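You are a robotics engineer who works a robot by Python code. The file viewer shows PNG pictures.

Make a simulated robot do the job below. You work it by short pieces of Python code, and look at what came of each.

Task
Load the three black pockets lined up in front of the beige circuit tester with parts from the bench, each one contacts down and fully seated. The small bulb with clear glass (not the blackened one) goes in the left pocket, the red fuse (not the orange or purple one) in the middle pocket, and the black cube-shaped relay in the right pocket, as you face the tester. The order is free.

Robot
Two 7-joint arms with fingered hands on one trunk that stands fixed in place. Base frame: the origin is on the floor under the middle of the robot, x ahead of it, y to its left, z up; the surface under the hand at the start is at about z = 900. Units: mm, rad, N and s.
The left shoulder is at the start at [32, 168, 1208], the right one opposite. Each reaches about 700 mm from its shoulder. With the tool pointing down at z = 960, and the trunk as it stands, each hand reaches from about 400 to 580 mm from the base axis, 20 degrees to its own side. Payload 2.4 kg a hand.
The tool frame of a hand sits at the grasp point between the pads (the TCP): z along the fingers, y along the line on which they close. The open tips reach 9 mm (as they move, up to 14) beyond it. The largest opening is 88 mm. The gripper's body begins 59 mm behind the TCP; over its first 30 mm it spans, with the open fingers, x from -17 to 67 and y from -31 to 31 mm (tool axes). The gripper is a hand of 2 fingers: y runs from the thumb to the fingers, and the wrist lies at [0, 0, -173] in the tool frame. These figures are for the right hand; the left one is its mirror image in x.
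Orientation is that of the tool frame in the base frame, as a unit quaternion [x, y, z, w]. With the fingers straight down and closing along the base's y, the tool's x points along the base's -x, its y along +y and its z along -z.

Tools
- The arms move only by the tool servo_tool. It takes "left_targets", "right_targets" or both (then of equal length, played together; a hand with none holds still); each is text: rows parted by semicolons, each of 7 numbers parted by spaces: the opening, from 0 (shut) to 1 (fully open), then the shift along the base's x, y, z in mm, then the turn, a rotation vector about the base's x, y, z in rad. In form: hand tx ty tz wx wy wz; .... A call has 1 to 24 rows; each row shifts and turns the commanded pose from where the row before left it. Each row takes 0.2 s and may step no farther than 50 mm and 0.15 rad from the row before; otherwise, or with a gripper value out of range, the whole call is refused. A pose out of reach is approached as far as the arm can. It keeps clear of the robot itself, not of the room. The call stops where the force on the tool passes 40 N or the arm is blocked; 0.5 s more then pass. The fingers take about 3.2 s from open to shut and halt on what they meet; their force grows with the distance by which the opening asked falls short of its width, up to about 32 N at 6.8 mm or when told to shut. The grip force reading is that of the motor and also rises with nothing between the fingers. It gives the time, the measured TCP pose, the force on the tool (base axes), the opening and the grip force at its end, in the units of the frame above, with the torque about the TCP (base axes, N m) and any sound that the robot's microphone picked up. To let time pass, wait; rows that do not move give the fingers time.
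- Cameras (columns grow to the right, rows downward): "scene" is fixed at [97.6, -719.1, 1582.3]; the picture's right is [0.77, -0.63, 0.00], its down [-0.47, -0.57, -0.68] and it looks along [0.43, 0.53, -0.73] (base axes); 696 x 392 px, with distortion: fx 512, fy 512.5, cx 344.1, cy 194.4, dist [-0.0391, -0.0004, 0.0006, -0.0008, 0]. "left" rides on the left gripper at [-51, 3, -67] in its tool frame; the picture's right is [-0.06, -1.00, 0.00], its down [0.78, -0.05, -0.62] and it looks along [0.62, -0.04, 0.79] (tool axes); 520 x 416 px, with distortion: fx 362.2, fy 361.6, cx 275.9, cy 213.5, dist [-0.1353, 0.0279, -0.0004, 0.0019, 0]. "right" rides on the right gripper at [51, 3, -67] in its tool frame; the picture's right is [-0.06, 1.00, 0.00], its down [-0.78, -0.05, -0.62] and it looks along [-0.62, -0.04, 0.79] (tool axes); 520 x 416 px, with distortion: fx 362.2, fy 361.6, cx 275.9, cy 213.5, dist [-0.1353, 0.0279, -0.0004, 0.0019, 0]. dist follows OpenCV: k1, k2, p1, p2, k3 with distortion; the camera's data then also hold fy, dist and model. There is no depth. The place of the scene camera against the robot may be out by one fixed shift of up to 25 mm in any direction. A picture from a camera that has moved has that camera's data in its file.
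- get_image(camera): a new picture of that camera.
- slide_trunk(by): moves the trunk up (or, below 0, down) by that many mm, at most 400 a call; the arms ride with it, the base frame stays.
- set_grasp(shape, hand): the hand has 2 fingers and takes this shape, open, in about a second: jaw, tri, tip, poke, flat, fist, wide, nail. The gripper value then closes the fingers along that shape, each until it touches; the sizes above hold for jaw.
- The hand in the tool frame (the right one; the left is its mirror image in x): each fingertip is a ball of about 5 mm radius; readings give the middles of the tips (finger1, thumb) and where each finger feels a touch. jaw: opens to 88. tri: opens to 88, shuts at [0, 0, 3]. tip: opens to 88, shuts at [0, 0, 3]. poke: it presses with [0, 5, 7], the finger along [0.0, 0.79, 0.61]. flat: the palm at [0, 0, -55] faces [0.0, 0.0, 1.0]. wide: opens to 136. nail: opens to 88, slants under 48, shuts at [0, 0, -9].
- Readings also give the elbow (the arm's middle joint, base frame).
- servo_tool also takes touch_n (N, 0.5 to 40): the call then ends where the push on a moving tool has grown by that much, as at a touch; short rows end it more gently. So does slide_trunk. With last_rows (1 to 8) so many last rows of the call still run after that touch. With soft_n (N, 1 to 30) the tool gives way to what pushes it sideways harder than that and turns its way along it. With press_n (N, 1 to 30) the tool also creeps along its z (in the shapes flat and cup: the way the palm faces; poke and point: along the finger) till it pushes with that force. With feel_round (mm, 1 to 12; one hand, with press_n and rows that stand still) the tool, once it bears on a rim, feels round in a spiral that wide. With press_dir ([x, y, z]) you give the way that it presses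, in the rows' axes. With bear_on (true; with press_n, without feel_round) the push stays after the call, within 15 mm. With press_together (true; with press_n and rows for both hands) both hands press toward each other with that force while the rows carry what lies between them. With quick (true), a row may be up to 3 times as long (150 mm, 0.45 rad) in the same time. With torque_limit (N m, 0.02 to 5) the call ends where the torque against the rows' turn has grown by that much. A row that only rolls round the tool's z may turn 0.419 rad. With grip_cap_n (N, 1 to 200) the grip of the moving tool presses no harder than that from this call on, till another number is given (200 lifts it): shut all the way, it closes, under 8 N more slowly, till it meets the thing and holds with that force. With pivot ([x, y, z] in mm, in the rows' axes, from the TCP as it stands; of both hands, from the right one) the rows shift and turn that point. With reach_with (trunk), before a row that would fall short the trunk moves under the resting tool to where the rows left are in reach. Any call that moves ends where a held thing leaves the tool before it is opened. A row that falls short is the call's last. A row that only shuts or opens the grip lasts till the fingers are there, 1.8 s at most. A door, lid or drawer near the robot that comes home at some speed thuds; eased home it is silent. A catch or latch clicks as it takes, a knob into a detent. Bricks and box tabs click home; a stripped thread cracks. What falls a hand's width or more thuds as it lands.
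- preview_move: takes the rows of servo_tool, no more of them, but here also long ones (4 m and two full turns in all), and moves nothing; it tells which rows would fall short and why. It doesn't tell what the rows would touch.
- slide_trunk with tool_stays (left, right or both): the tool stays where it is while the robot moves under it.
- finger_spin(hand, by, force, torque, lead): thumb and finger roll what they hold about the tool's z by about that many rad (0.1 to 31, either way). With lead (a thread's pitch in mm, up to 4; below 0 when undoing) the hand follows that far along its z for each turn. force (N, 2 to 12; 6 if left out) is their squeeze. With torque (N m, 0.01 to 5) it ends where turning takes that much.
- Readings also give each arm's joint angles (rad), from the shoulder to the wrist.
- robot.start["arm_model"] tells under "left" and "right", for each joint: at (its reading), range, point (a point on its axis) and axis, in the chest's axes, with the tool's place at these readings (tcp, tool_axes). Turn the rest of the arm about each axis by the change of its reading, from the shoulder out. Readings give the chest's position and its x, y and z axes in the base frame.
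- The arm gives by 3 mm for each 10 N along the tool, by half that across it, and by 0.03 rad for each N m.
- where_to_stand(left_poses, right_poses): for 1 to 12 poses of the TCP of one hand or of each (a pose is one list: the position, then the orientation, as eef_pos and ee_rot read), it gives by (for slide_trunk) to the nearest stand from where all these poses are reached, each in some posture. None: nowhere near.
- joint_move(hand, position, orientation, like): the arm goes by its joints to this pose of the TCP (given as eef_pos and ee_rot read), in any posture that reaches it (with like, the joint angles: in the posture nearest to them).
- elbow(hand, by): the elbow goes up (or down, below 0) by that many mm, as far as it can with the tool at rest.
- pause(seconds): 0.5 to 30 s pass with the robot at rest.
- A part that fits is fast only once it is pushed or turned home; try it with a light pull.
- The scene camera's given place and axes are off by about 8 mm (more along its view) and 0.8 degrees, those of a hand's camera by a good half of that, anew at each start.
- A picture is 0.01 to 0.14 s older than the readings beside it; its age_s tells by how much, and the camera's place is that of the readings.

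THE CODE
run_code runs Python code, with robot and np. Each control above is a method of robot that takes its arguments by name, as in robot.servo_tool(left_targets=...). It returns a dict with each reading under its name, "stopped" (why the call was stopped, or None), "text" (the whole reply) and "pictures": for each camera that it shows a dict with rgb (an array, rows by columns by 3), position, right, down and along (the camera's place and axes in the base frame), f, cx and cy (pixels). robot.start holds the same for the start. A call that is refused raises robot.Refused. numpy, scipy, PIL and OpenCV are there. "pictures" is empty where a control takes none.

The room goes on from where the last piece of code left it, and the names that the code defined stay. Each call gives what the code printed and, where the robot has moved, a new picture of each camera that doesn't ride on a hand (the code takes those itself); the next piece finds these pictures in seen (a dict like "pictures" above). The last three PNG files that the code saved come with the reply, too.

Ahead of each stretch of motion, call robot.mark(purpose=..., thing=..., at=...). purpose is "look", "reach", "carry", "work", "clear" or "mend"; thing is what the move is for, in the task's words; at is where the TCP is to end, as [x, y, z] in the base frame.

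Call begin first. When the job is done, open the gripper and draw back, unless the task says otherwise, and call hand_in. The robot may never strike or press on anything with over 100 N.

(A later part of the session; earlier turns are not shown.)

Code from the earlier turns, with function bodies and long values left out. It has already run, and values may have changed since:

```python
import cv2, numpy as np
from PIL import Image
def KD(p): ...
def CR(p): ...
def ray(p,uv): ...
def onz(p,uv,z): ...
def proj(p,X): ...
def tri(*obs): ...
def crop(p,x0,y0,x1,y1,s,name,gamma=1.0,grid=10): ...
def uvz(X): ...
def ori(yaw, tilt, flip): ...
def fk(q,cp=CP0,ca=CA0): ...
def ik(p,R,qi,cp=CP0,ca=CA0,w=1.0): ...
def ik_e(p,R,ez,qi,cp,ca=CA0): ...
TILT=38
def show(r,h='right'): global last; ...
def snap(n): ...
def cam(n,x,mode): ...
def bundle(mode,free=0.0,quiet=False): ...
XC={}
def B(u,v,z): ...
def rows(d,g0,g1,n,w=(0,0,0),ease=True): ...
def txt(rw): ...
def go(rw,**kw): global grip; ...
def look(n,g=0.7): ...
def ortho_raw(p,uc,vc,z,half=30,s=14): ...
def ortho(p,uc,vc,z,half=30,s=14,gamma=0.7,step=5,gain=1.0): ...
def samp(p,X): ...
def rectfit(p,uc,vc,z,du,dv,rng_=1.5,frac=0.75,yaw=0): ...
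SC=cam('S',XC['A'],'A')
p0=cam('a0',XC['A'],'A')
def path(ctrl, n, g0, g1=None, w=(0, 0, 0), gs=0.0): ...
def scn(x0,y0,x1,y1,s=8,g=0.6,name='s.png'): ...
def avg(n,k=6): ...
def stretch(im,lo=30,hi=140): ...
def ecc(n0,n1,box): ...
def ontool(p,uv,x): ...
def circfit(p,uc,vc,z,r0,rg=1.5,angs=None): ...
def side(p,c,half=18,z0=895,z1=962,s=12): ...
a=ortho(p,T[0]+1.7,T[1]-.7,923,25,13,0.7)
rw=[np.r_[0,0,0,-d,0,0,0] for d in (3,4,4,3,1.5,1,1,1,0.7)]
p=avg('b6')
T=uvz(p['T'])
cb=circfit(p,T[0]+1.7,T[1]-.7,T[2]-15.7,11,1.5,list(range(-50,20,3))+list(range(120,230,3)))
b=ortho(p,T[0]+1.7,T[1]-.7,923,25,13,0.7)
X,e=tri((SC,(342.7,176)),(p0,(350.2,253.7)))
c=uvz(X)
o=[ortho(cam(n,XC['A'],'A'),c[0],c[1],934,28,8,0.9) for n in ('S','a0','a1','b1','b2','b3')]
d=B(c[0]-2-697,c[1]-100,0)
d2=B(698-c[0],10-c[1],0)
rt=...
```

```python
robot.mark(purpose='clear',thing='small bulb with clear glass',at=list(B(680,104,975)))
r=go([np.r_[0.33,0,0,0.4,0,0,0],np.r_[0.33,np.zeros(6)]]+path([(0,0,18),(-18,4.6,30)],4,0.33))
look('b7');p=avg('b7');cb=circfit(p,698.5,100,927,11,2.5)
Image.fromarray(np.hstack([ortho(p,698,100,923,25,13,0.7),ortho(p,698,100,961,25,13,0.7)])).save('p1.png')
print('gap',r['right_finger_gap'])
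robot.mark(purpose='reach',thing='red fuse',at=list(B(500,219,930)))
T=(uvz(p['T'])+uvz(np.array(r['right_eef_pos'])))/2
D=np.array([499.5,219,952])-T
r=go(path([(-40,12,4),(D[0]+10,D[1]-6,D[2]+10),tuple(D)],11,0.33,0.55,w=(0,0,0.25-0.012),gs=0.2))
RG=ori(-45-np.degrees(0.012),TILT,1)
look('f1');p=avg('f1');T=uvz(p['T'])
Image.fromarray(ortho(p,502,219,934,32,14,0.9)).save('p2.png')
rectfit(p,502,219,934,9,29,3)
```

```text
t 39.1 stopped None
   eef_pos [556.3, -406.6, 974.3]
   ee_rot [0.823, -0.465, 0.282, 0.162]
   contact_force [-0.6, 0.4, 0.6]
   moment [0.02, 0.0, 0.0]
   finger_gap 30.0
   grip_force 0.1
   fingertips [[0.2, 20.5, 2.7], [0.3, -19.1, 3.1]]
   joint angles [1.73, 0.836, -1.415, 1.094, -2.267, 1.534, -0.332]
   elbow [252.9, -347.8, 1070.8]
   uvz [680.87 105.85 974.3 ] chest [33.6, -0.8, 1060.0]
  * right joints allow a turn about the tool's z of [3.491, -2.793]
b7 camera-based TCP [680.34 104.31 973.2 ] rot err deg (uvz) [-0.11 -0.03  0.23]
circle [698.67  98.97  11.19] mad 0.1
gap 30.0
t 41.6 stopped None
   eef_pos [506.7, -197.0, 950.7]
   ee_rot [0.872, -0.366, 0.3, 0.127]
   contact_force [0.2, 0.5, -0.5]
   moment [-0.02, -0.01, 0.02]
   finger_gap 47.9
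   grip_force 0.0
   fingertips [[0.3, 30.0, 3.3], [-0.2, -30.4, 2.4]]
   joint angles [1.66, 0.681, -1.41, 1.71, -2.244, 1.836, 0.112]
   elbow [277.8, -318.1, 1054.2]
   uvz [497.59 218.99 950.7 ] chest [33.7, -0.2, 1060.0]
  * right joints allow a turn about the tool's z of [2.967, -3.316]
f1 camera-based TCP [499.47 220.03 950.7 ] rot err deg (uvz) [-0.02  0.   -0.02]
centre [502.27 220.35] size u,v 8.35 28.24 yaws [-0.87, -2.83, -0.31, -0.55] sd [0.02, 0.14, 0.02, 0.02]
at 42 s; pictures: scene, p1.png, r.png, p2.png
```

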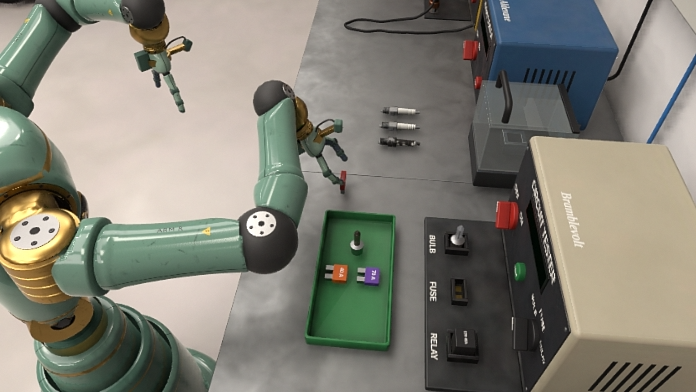

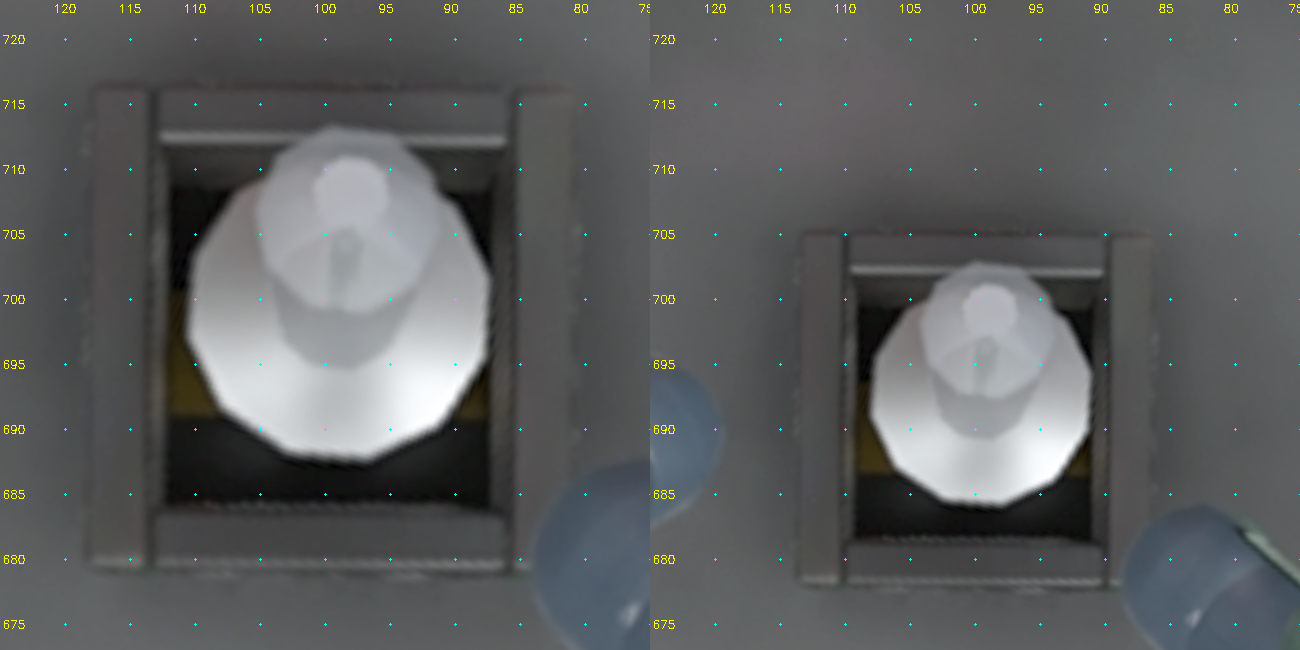

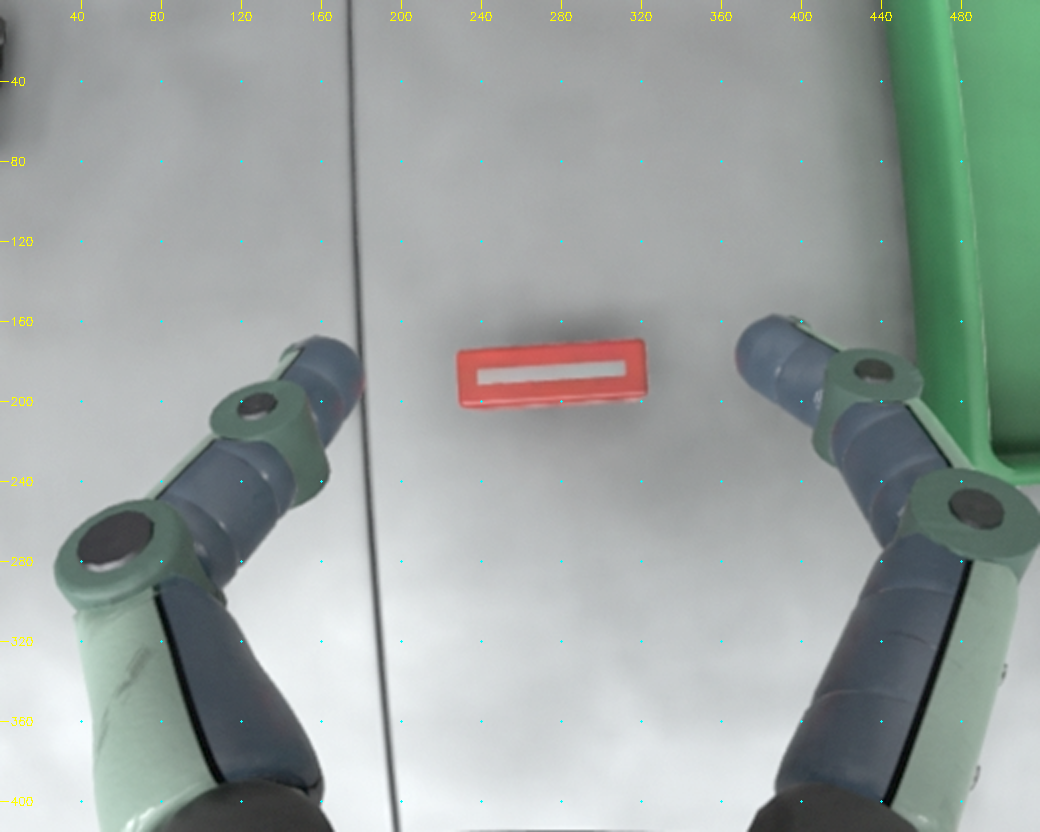

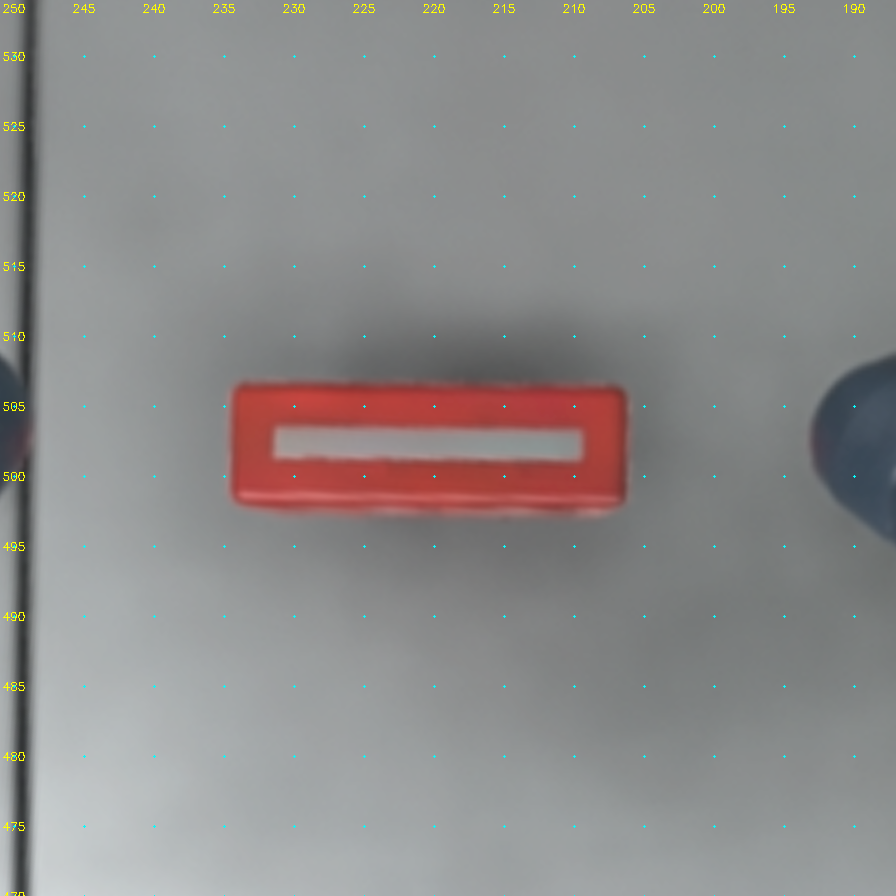

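```python
r=go(rows(B(0.2,0.2,-21),0.45,0.45,5))
look('f2');p=avg('f2');T=uvz(p['T'])
rectfit(p,T[0]+2.6,T[1],T[2]+4.3,8.6,28.3,1.5)
ecc_=None
Image.fromarray(ortho(p,T[0]+2.6,T[1],T[2]-2.3,32,16,0.9)).save('p2.png')
```

```text
t 43.1 stopped None
   eef_pos [507.0, -196.9, 930.4]
   ee_rot [0.872, -0.367, 0.299, 0.127]
   contact_force [0.1, 0.5, 0.4]
   moment [0.01, -0.01, -0.02]
   finger_gap 39.7
   grip_force 0.0
   fingertips [[0.3, 24.9, 4.0], [-0.2, -26.2, 3.4]]
   joint angles [1.618, 0.688, -1.431, 1.717, -2.276, 1.805, 0.138]
   elbow [274.1, -317.2, 1045.6]
   uvz [497.73 219.27 930.4 ] chest [33.6, -0.2, 1060.0]
  * right joints allow a turn about the tool's z of [3.142, -3.316]
f2 camera-based TCP [498.76 218.15 930.  ] rot err deg (uvz) [-0.11  0.05 -0.01]
centre [501.94 218.73] size u,v 8.19 28.21 yaws [-0.56, -0.55, -1.38, -0.15] sd [0.02, 0.01, 0.01, 0.01]
at 43 s; pictures: scene, r.png, p2.png
```

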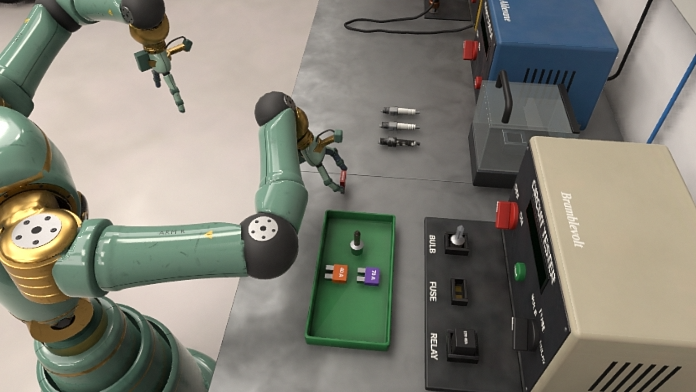

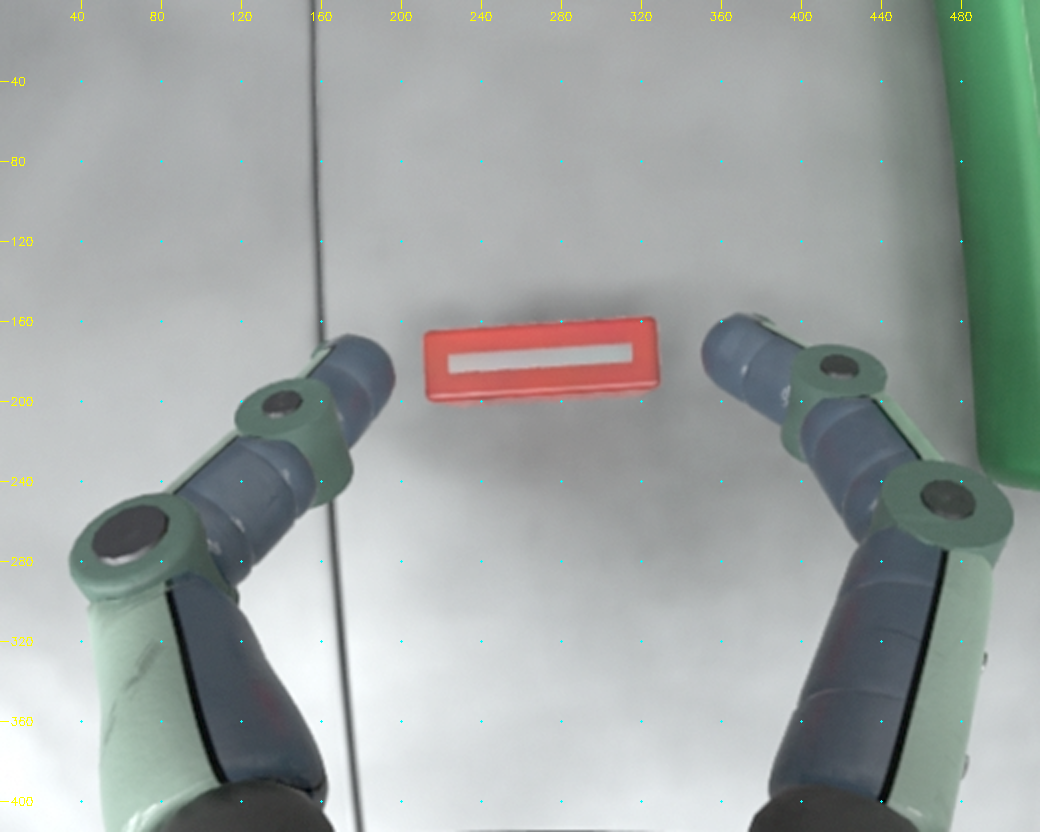

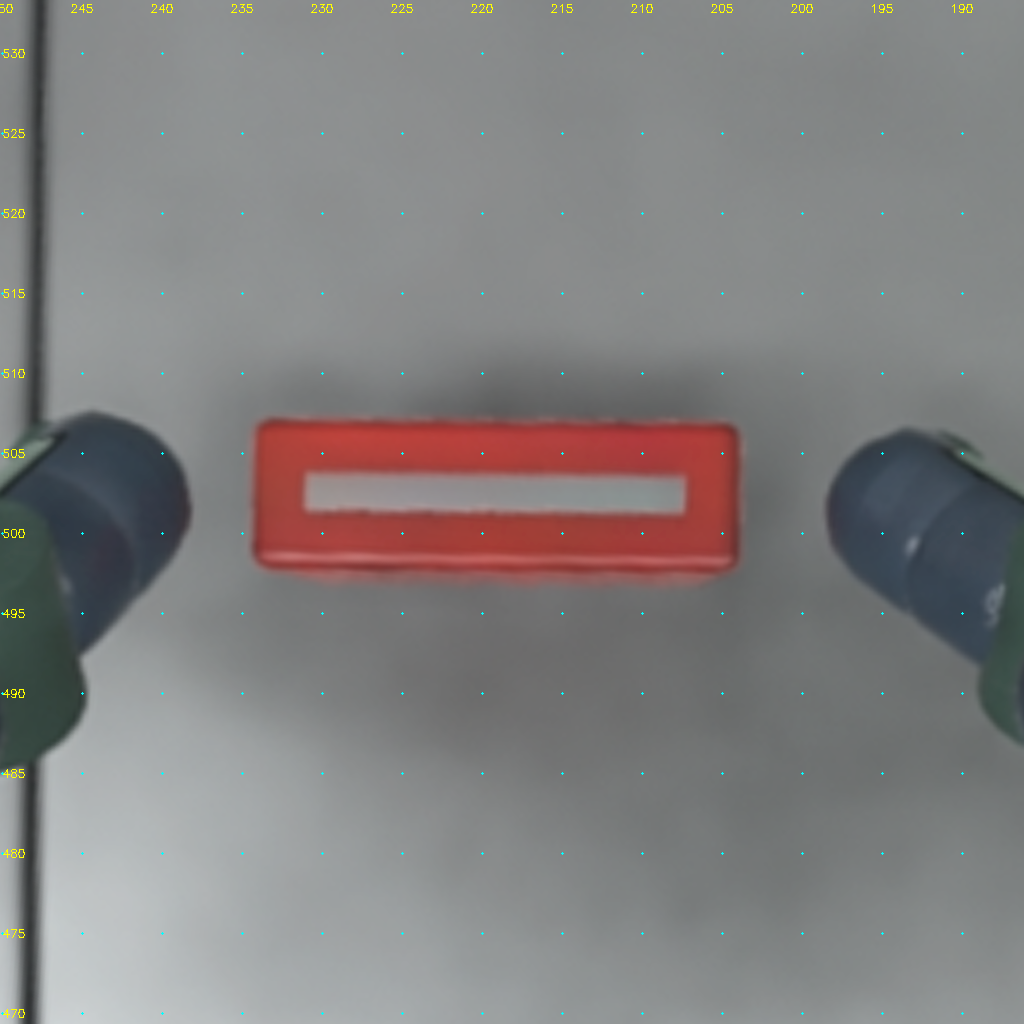

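```python
r=go([np.r_[0.37,B(0.7,0.4,0),0,0,0],np.zeros(7),np.zeros(7),np.zeros(7)],grip_cap_n=7.5)
look('f3');p=avg('f3');T=uvz(p['T'])
c,_=rectfit(p,T[0]+2.6,T[1],T[2]+4.3,8.6,28.3,1.5);print(c-T[:2])
Image.fromarray(ortho(p,T[0]+2.6,T[1],T[2]-2.3,25,16,0.9)).save('p2.png')
_=scn(305,140,375,210,10,0.9)
```

```text
t 44.7 stopped None
   eef_pos [508.5, -197.1, 930.1]
   ee_rot [0.872, -0.367, 0.299, 0.126]
   contact_force [-0.6, 0.4, -0.8]
   moment [-0.03, -0.01, -0.01]
   finger_gap 25.4
   grip_force 7.2
   fingertips [[-0.1, 17.1, 3.3], [-0.2, -16.9, 3.2]]
   joint angles [1.618, 0.688, -1.431, 1.716, -2.276, 1.801, 0.136]
   elbow [274.4, -317.6, 1042.6]
   uvz [498.93 220.19 930.1 ] chest [33.6, -0.2, 1060.0]
  * left_mean force [-0.3, -0.12, 0.03]
  * right_mean force [-0.23, -0.1, 0.42]
  * right_touch [[-0.2, 15.2, 2.8], [0.0, -13.8, 3.0]]
  * right joints allow a turn about the tool's z of [3.142, -3.316]
f3 camera-based TCP [498.85 217.41 930.7 ] rot err deg (uvz) [-0.13  0.08 -0.07]
centre [500.71 217.45] size u,v 8.50 28.35 yaws [-0.6, -2.2, 1.69, -1.08] sd [0.02, 0.11, 0.02, 0.05]
[1.86 0.04]
at 45 s; pictures: scene, r.png, p2.png, s.png
```

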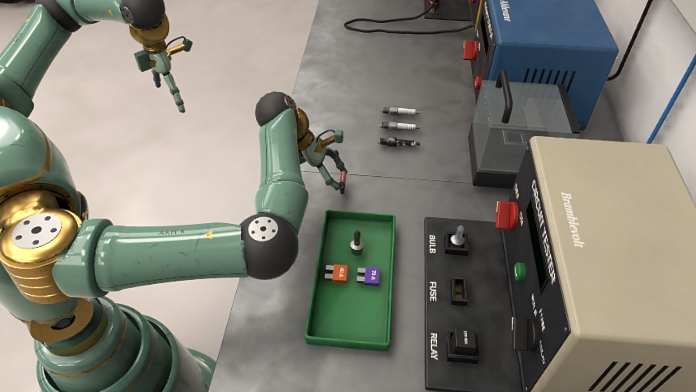

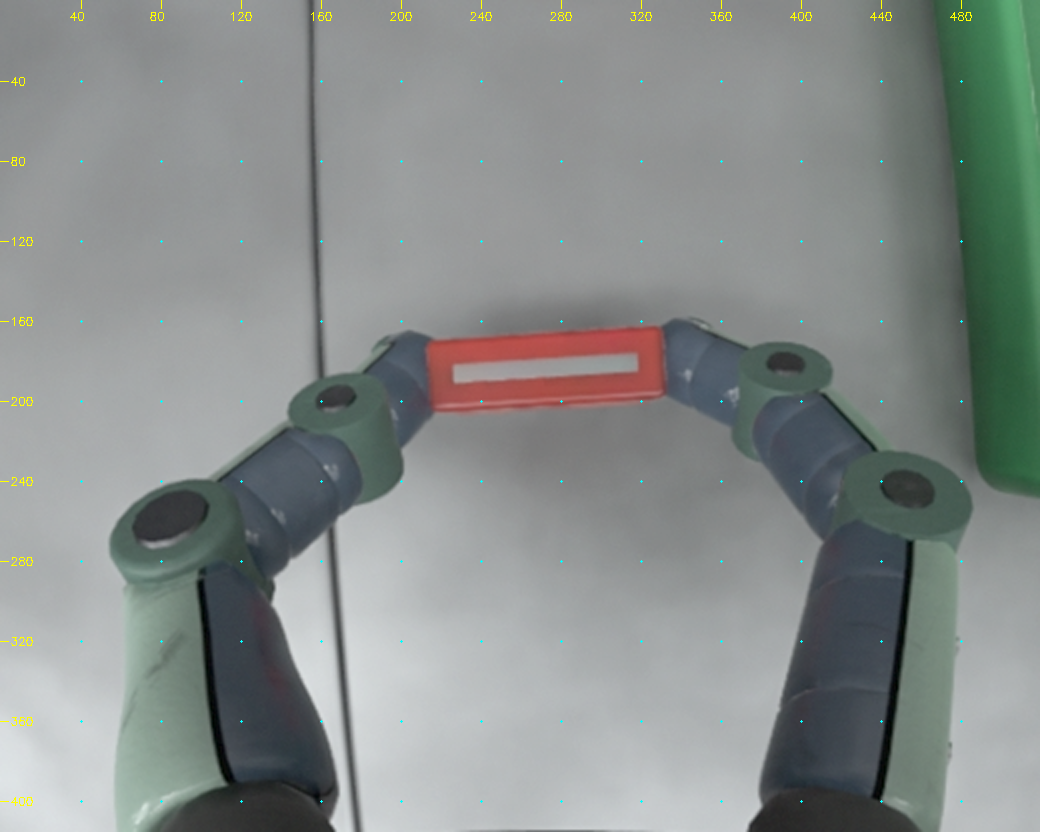

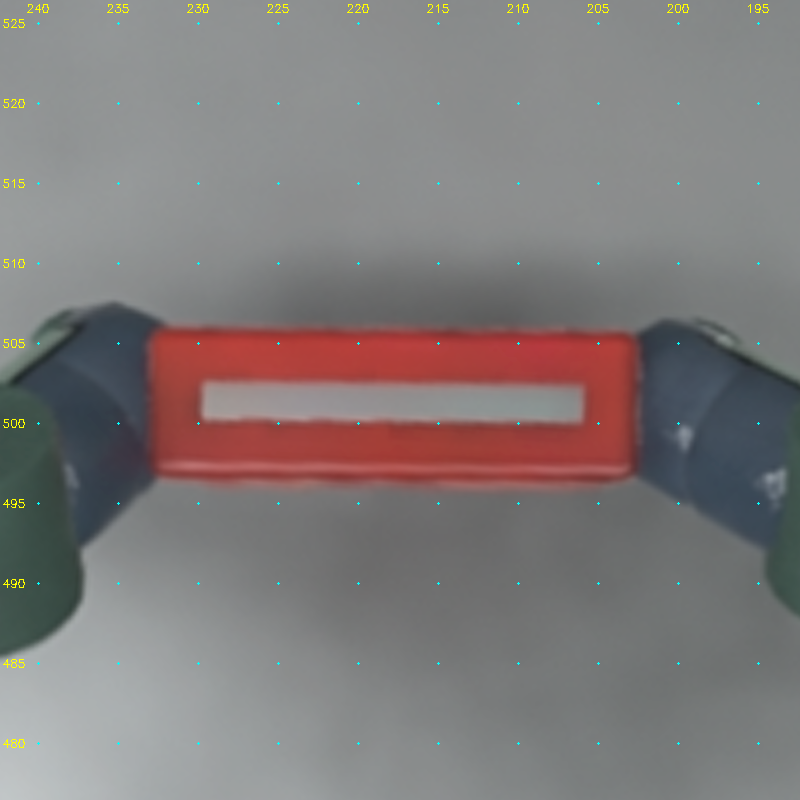

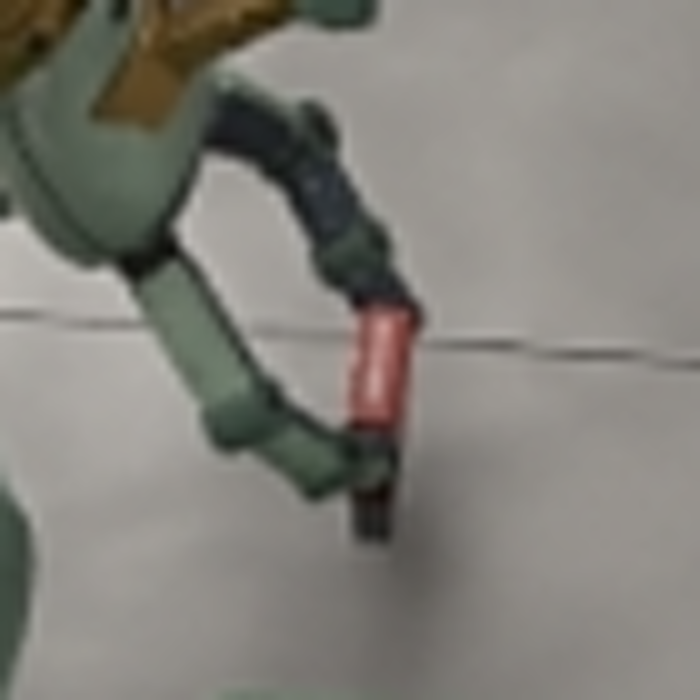

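```python
robot.mark(purpose='carry',thing='red fuse',at=list(B(696.5,10,940)))
r=go(path([(0,0,22),(4,-4,46),(100,-110,44),(178,-209,30)],14,0),grip_cap_n=10)
look('f4');p=avg('f4');T=uvz(p['T'])
c,_=rectfit(p,T[0]+1.9,T[1],T[2]+4.3,8.4,28.3,1.2);print(c-T[:2],uvz(p['position']))
Image.fromarray(ortho(p,692,10,923,28,16,0.7)).save('p2.png')
_=scn(405,245,480,315,10,0.7)
```

```text
t 48.6 stopped None
   eef_pos [486.9, -472.4, 959.8]
   ee_rot [0.871, -0.368, 0.299, 0.127]
   contact_force [0.0, 0.2, -0.6]
   moment [0.0, -0.01, 0.01]
   finger_gap 25.1
   grip_force 10.0
   fingertips [[-0.1, 17.1, 3.3], [-0.2, -16.9, 3.2]]
   joint angles [1.618, 1.248, -1.323, 1.45, -2.171, 1.374, -0.571]
   elbow [162.9, -418.3, 1057.1]
   uvz [678.33  10.25 959.8 ] chest [34.5, -1.2, 1059.0]
  * right_touch [[-0.2, 13.5, 2.6], [-0.3, -14.7, 2.5]]
  * right joints allow a turn about the tool's z of [3.665, -2.443]
f4 camera-based TCP [678.3    9.47 959.11] rot err deg (uvz) [ 0.03 -0.   -0.04]
centre [679.86   9.66] size u,v 9.36 28.29 yaws [-0.21, -0.43, 0.57, -6.28] sd [0.02, 0.01, 0.02, 0.03]
[1.56 0.2 ] [ 673.56    4.84 1049.77]
at 49 s; pictures: scene, r.png, p2.png, s.png
```

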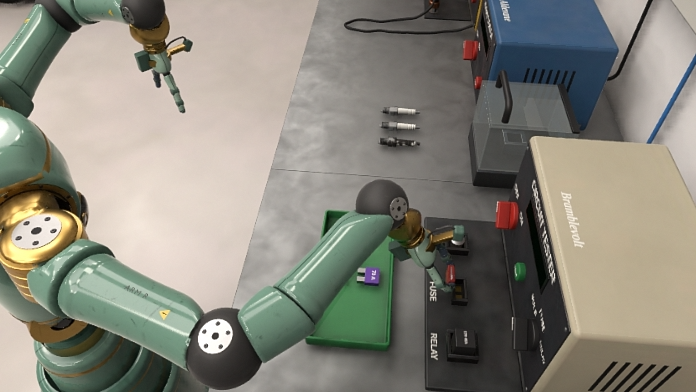

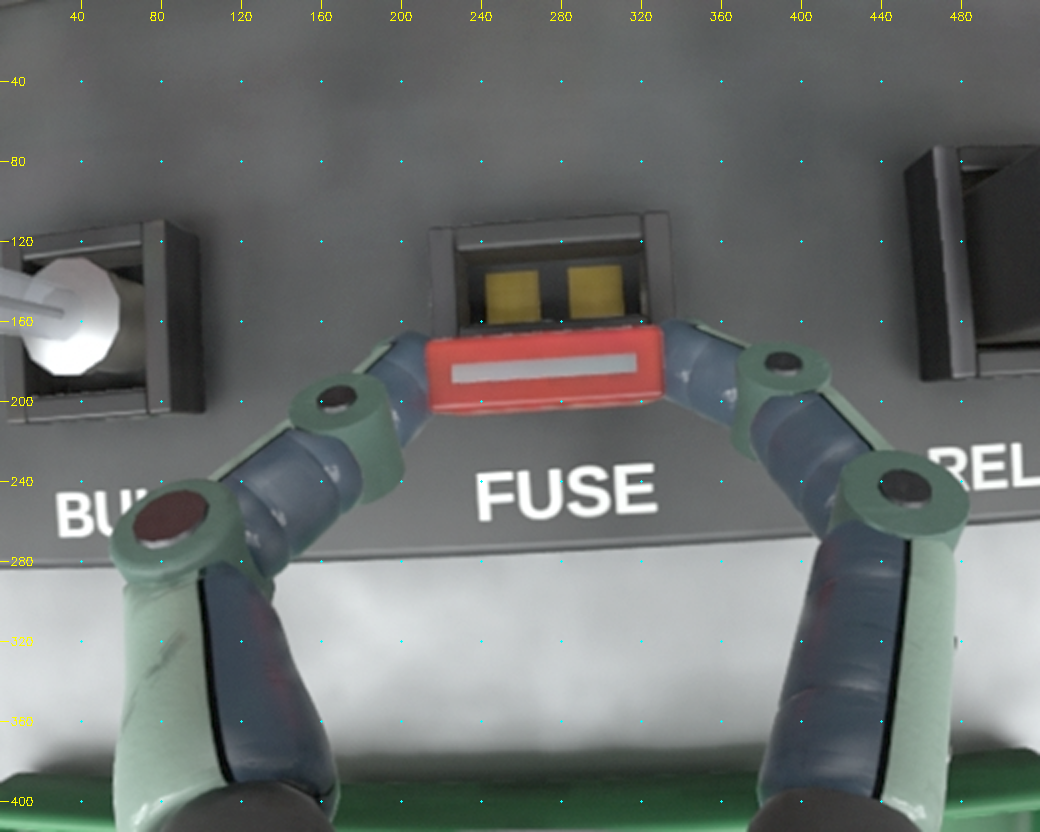

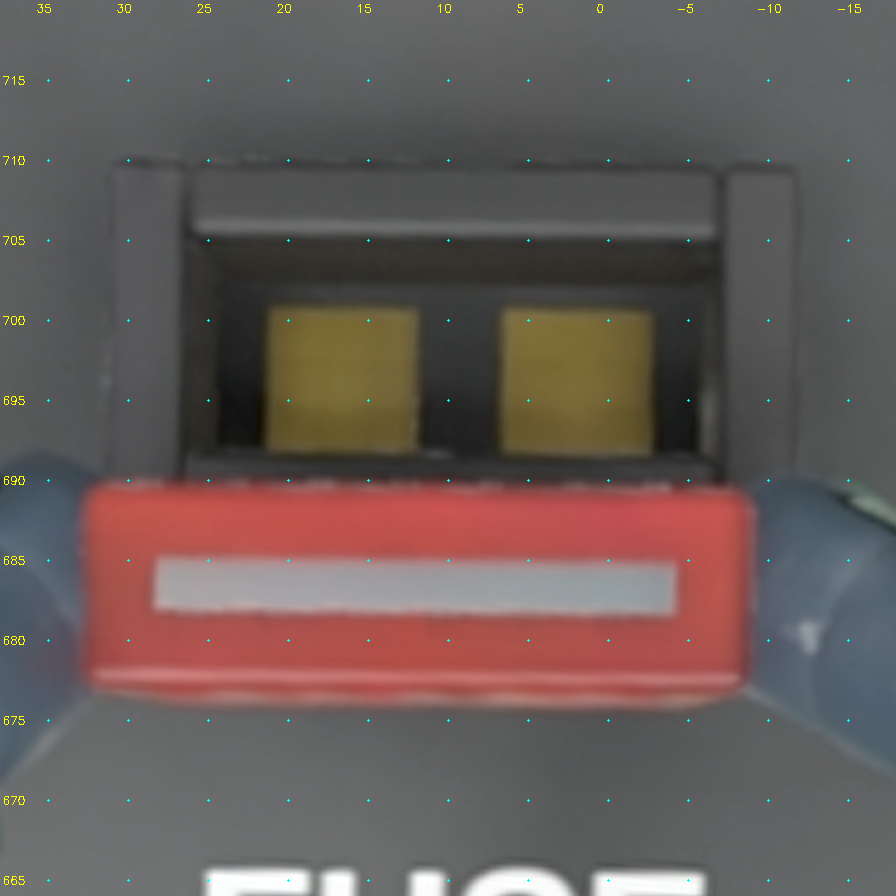

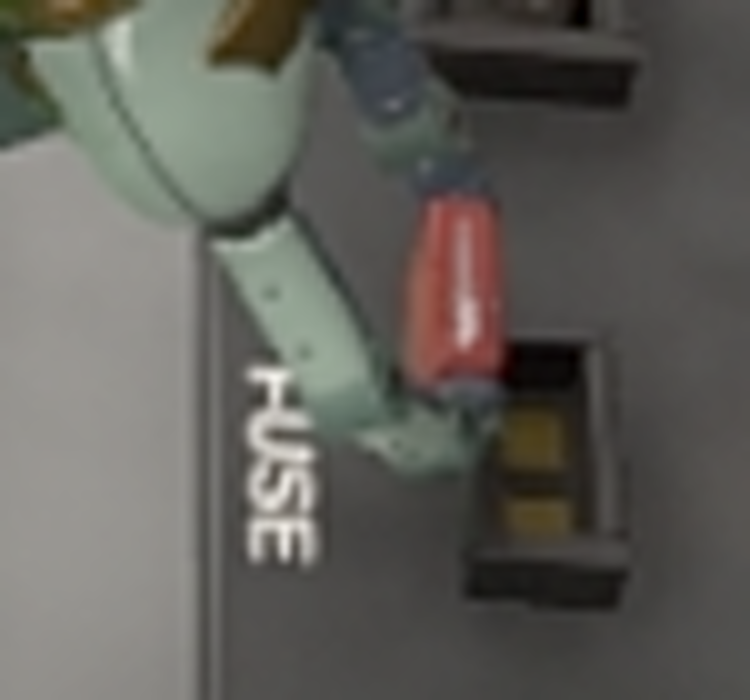

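```python
r=go(path([(18.1,-0.1,0),(18.1,-0.1,-3)],4,0))
p=look('f5');T=uvz(p['T'])
def fbox(p):
    T=uvz(p['T']);a=ortho(p,T[0]+1.85,T[1]+.1,923,25,13,0.7);cv2.rectangle(a,(325-280,325-150),(325+280,325+150),(0,255,0),1);return a
a=fbox(p)
rw=[np.r_[0,0,0,-d,0,0,0] for d in (3,4,4,2.5,1.5,1,1,1,1)]
r=go(rw,touch_n=3)
look('f6');p=avg('f6')
Image.fromarray(np.hstack([a,fbox(p)])).save('p1.png')
ecc('f4','f6',(220,168,326,200))
_=scn(420,250,495,320,10,0.7)
```

```text
t 49.8 stopped None
   eef_pos [498.7, -483.9, 958.1]
   ee_rot [0.872, -0.367, 0.299, 0.126]
   contact_force [-0.4, -0.3, -0.8]
   moment [-0.02, 0.0, -0.04]
   finger_gap 25.1
   grip_force 10.2
   fingertips [[-0.1, 17.1, 3.3], [-0.2, -16.9, 3.2]]
   joint angles [1.62, 1.197, -1.319, 1.33, -2.169, 1.333, -0.632]
   elbow [172.1, -407.2, 1056.3]
   uvz [694.8   10.47 958.1 ] chest [34.6, -1.2, 1059.0]
  * right_touch [[0.1, 14.0, 3.3], [0.0, -15.4, 2.2]]
  * right joints allow a turn about the tool's z of [3.665, -2.443]
f5 camera-based TCP [694.87  10.87 956.9 ] rot err deg (uvz) [-0.07 -0.02  0.02]
t 52.0 stopped stopped in row 8 (right hand): the force on the tool changed by as much as was asked; the commanded pose now lies on the row's line, as far along as the tool got
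   eef_pos [499.2, -483.7, 940.4]
   ee_rot [0.872, -0.367, 0.299, 0.126]
   contact_force [0.5, 0.1, 1.5]
   moment [-0.02, -0.01, 0.03]
   finger_gap 25.0
   grip_force 9.9
   fingertips [[-0.1, 17.1, 3.3], [-0.2, -16.9, 3.2]]
   joint angles [1.581, 1.206, -1.328, 1.346, -2.178, 1.299, -0.6]
   elbow [173.6, -409.2, 1051.4]
   uvz [695.02  10.96 940.4 ] chest [34.4, -1.0, 1059.0]
  * right_touch [[-0.1, 14.6, 3.2], [0.3, -15.4, 2.9]]
  * right joints allow a turn about the tool's z of [3.665, -2.443]
  * stopped in row 8 (right hand) the force on the tool changed by as much as was asked; the commanded pose now lies on the row's line, as far along as the tool got
f6 camera-based TCP [695.15  10.12 941.6 ] rot err deg (uvz) [-0.   -0.02 -0.01]
f4 f6 0.994 scale 1.0097 0.9848 shift [-0.43 -0.02]
at 52 s; pictures: scene, r.png, p1.png, s.png
```

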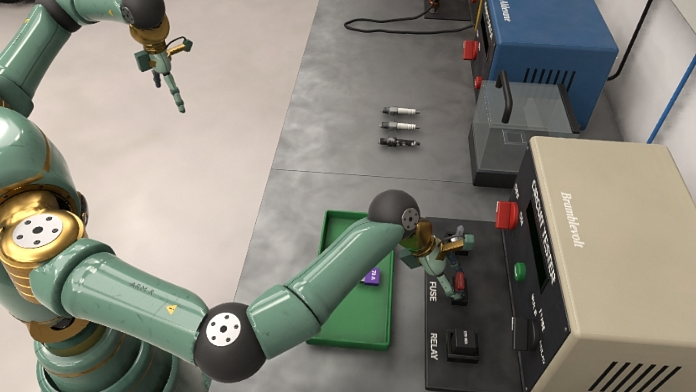

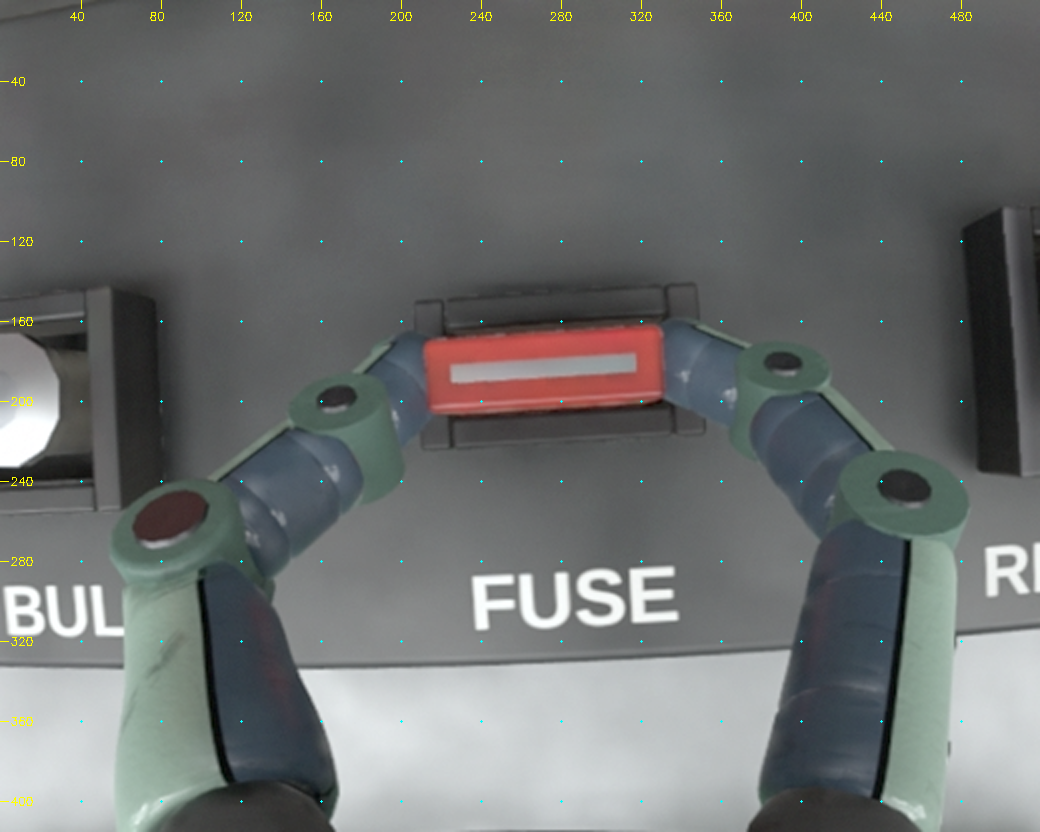

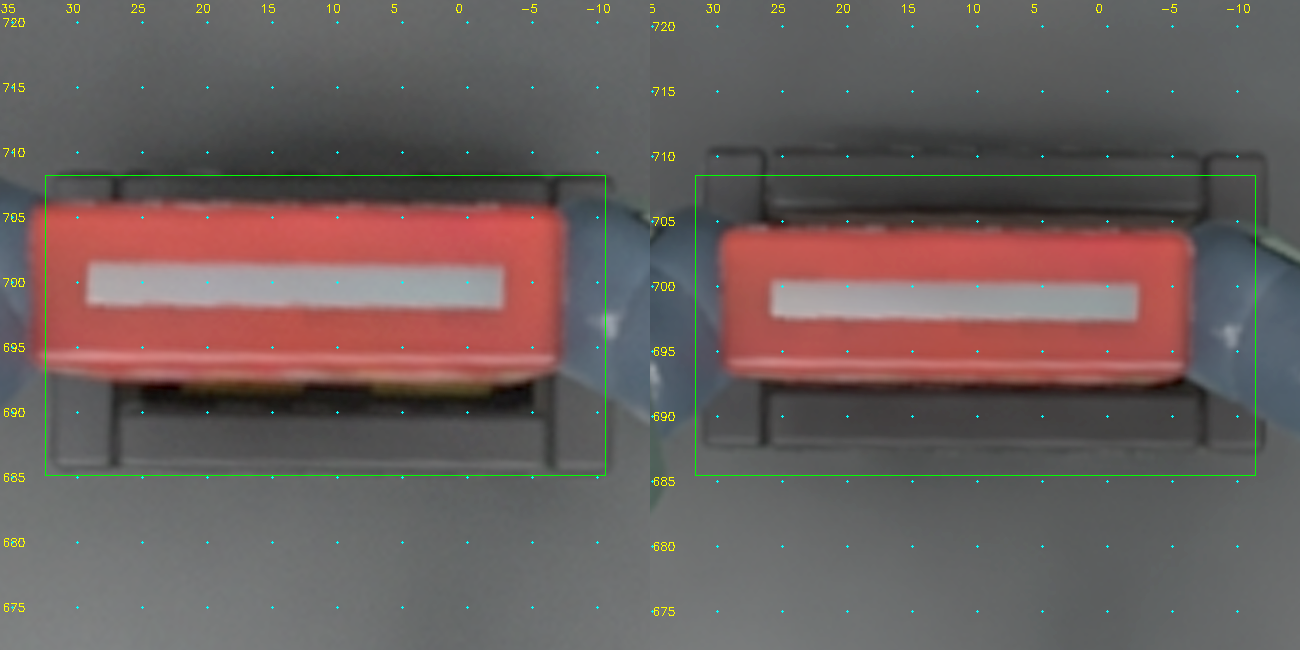

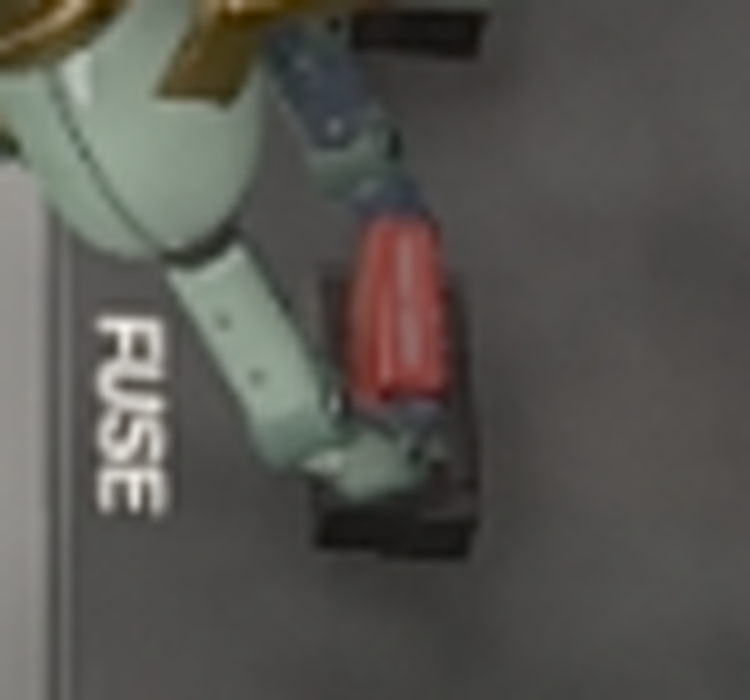

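```python
p=avg('f6',12)
crop(p,200,135,360,235,8,'p1.png',0.6,0)
Image.fromarray(np.vstack([ortho(p,697,10,z,85,8,0.6,5)[480:880] for z in (923,911)])).save('p2.png')
for n,uv in (('bulb rim',(56,200)),('bulb foot',(78.5,200)),('relay rim',(506,170)),('relay foot',(485.5,170))): print(n,uvz(onz(p,uv,923)))
print(uvz(p['position']))
```

```text
bulb rim [699.02  83.   923.  ]
bulb foot [698.4   74.65 923.  ]
relay rim [698.39 -60.96 923.  ]
relay foot [698.76 -54.23 923.  ]
[ 690.39    5.55 1032.27]
at 52 s; pictures: p1.png, p2.png
```

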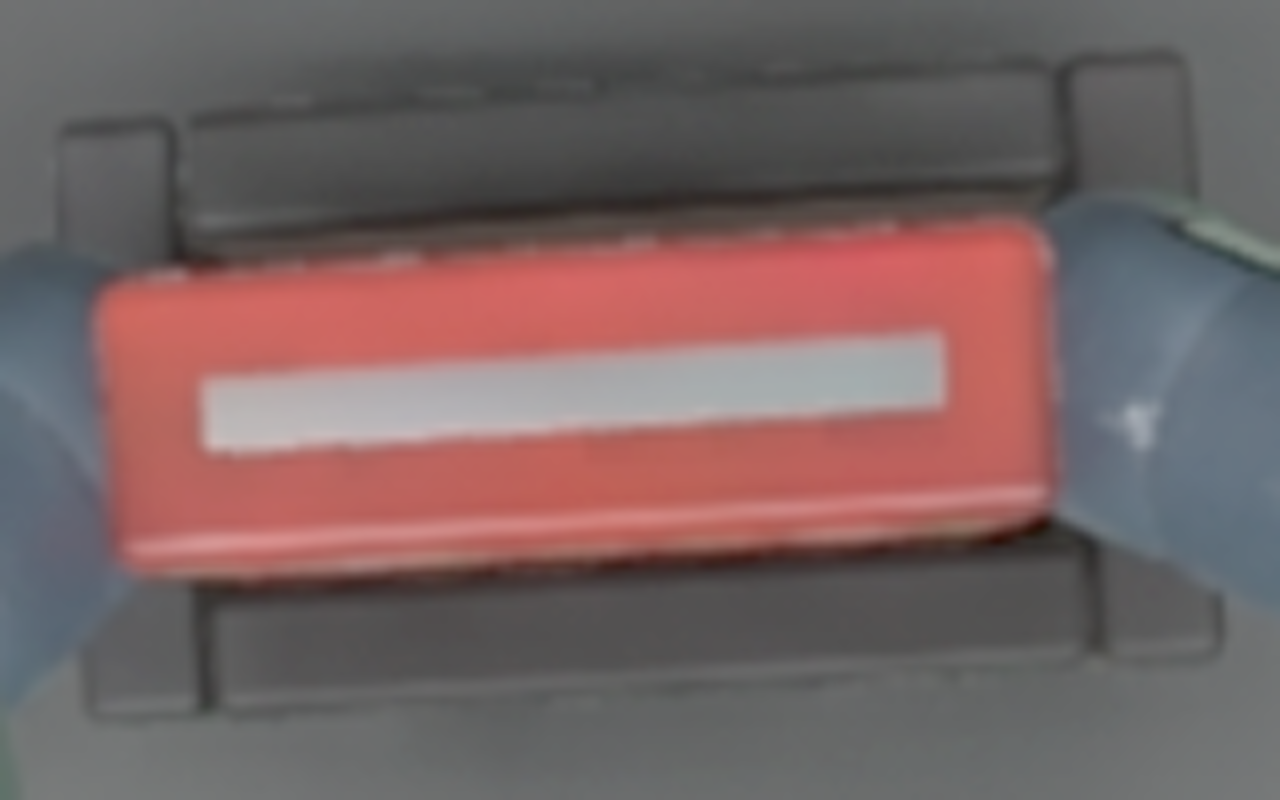

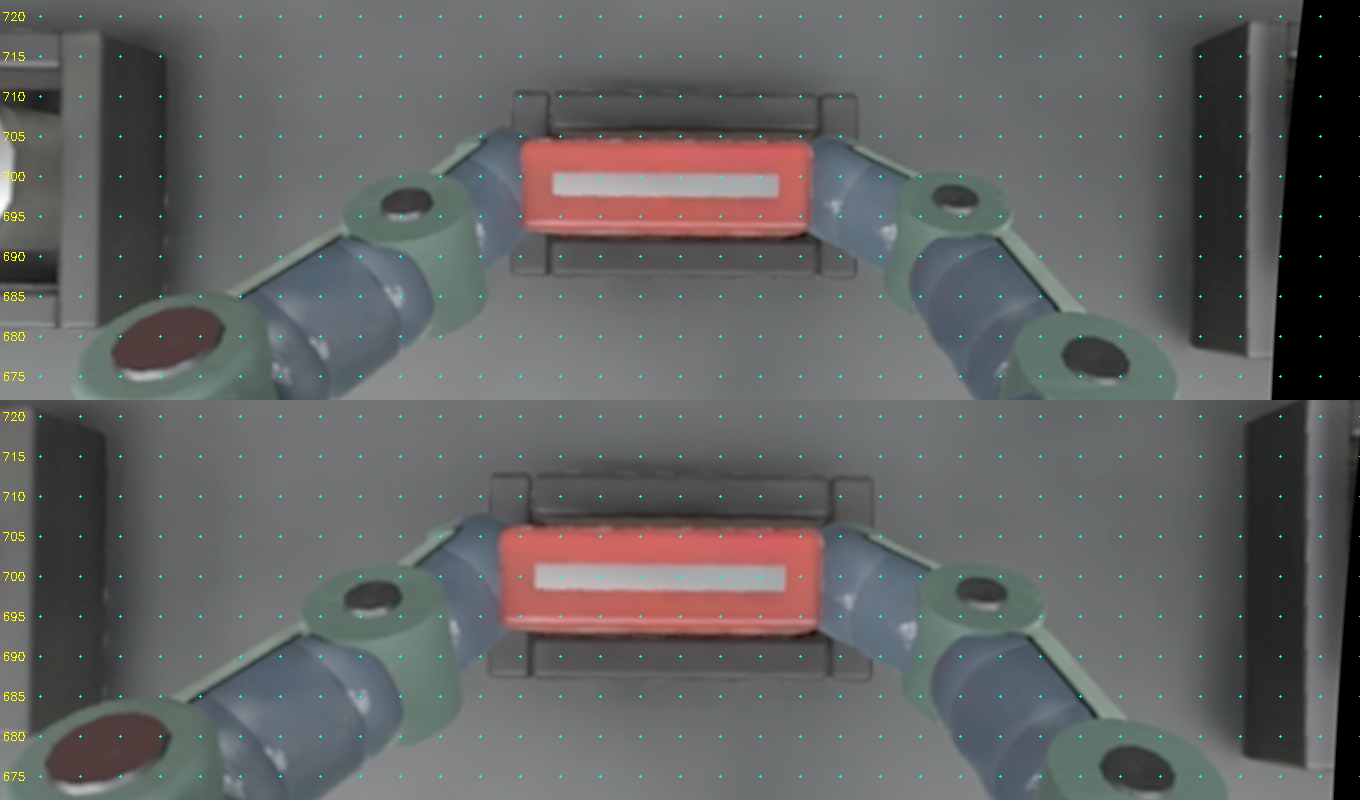

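```python
robot.mark(purpose='clear',thing='red fuse',at=list(B(600,10,1070)))
r=go([np.r_[0.5,0,0,0.3,0,0,0],np.r_[0.5,np.zeros(6)]]+path([(0,0,40),(-50,0,90),(-95,0,130)],10,0.5,0.8,gs=0.4))
look('e1');p=avg('e1')
Image.fromarray(ortho(p,698,10,923,125,5.6,0.6,10)[480:900]).save('p1.png')
rectfit(p,697,10,945.5,8.4,28.3,3);circfit(p,698.7,99.5,927,11,3,list(range(70,290,4)))
im=scn(300,160,545,392,5,0.7)
```

```text
t 55.5 stopped None
   eef_pos [431.7, -417.1, 1071.2]
   ee_rot [0.872, -0.367, 0.299, 0.126]
   contact_force [0.1, 0.8, 0.4]
   moment [0.02, 0.01, 0.01]
   finger_gap 68.0
   grip_force 0.1
   fingertips [[-0.2, 40.4, 3.0], [-0.2, -40.1, 2.8]]
   joint angles [1.834, 1.274, -1.178, 1.724, -2.091, 1.812, -0.529]
   elbow [149.3, -419.1, 1083.8]
   uvz [ 600.19   10.32 1071.2 ] chest [34.3, -1.0, 1059.0]
  * right joints allow a turn about the tool's z of [3.665, -2.443]
e1 camera-based TCP [ 601.08   10.11 1070.9 ] rot err deg (uvz) [-0.02  0.09 -0.01]
centre [695.46  10.85] size u,v 8.65 28.56 yaws [-0.38, -0.9, 1.01, -2.92] sd [0.05, 0.06, 0.66, 0.02]
circle [699.47  99.82  11.05] mad 0.12
at 56 s; pictures: scene, r.png, p1.png, s.png
```

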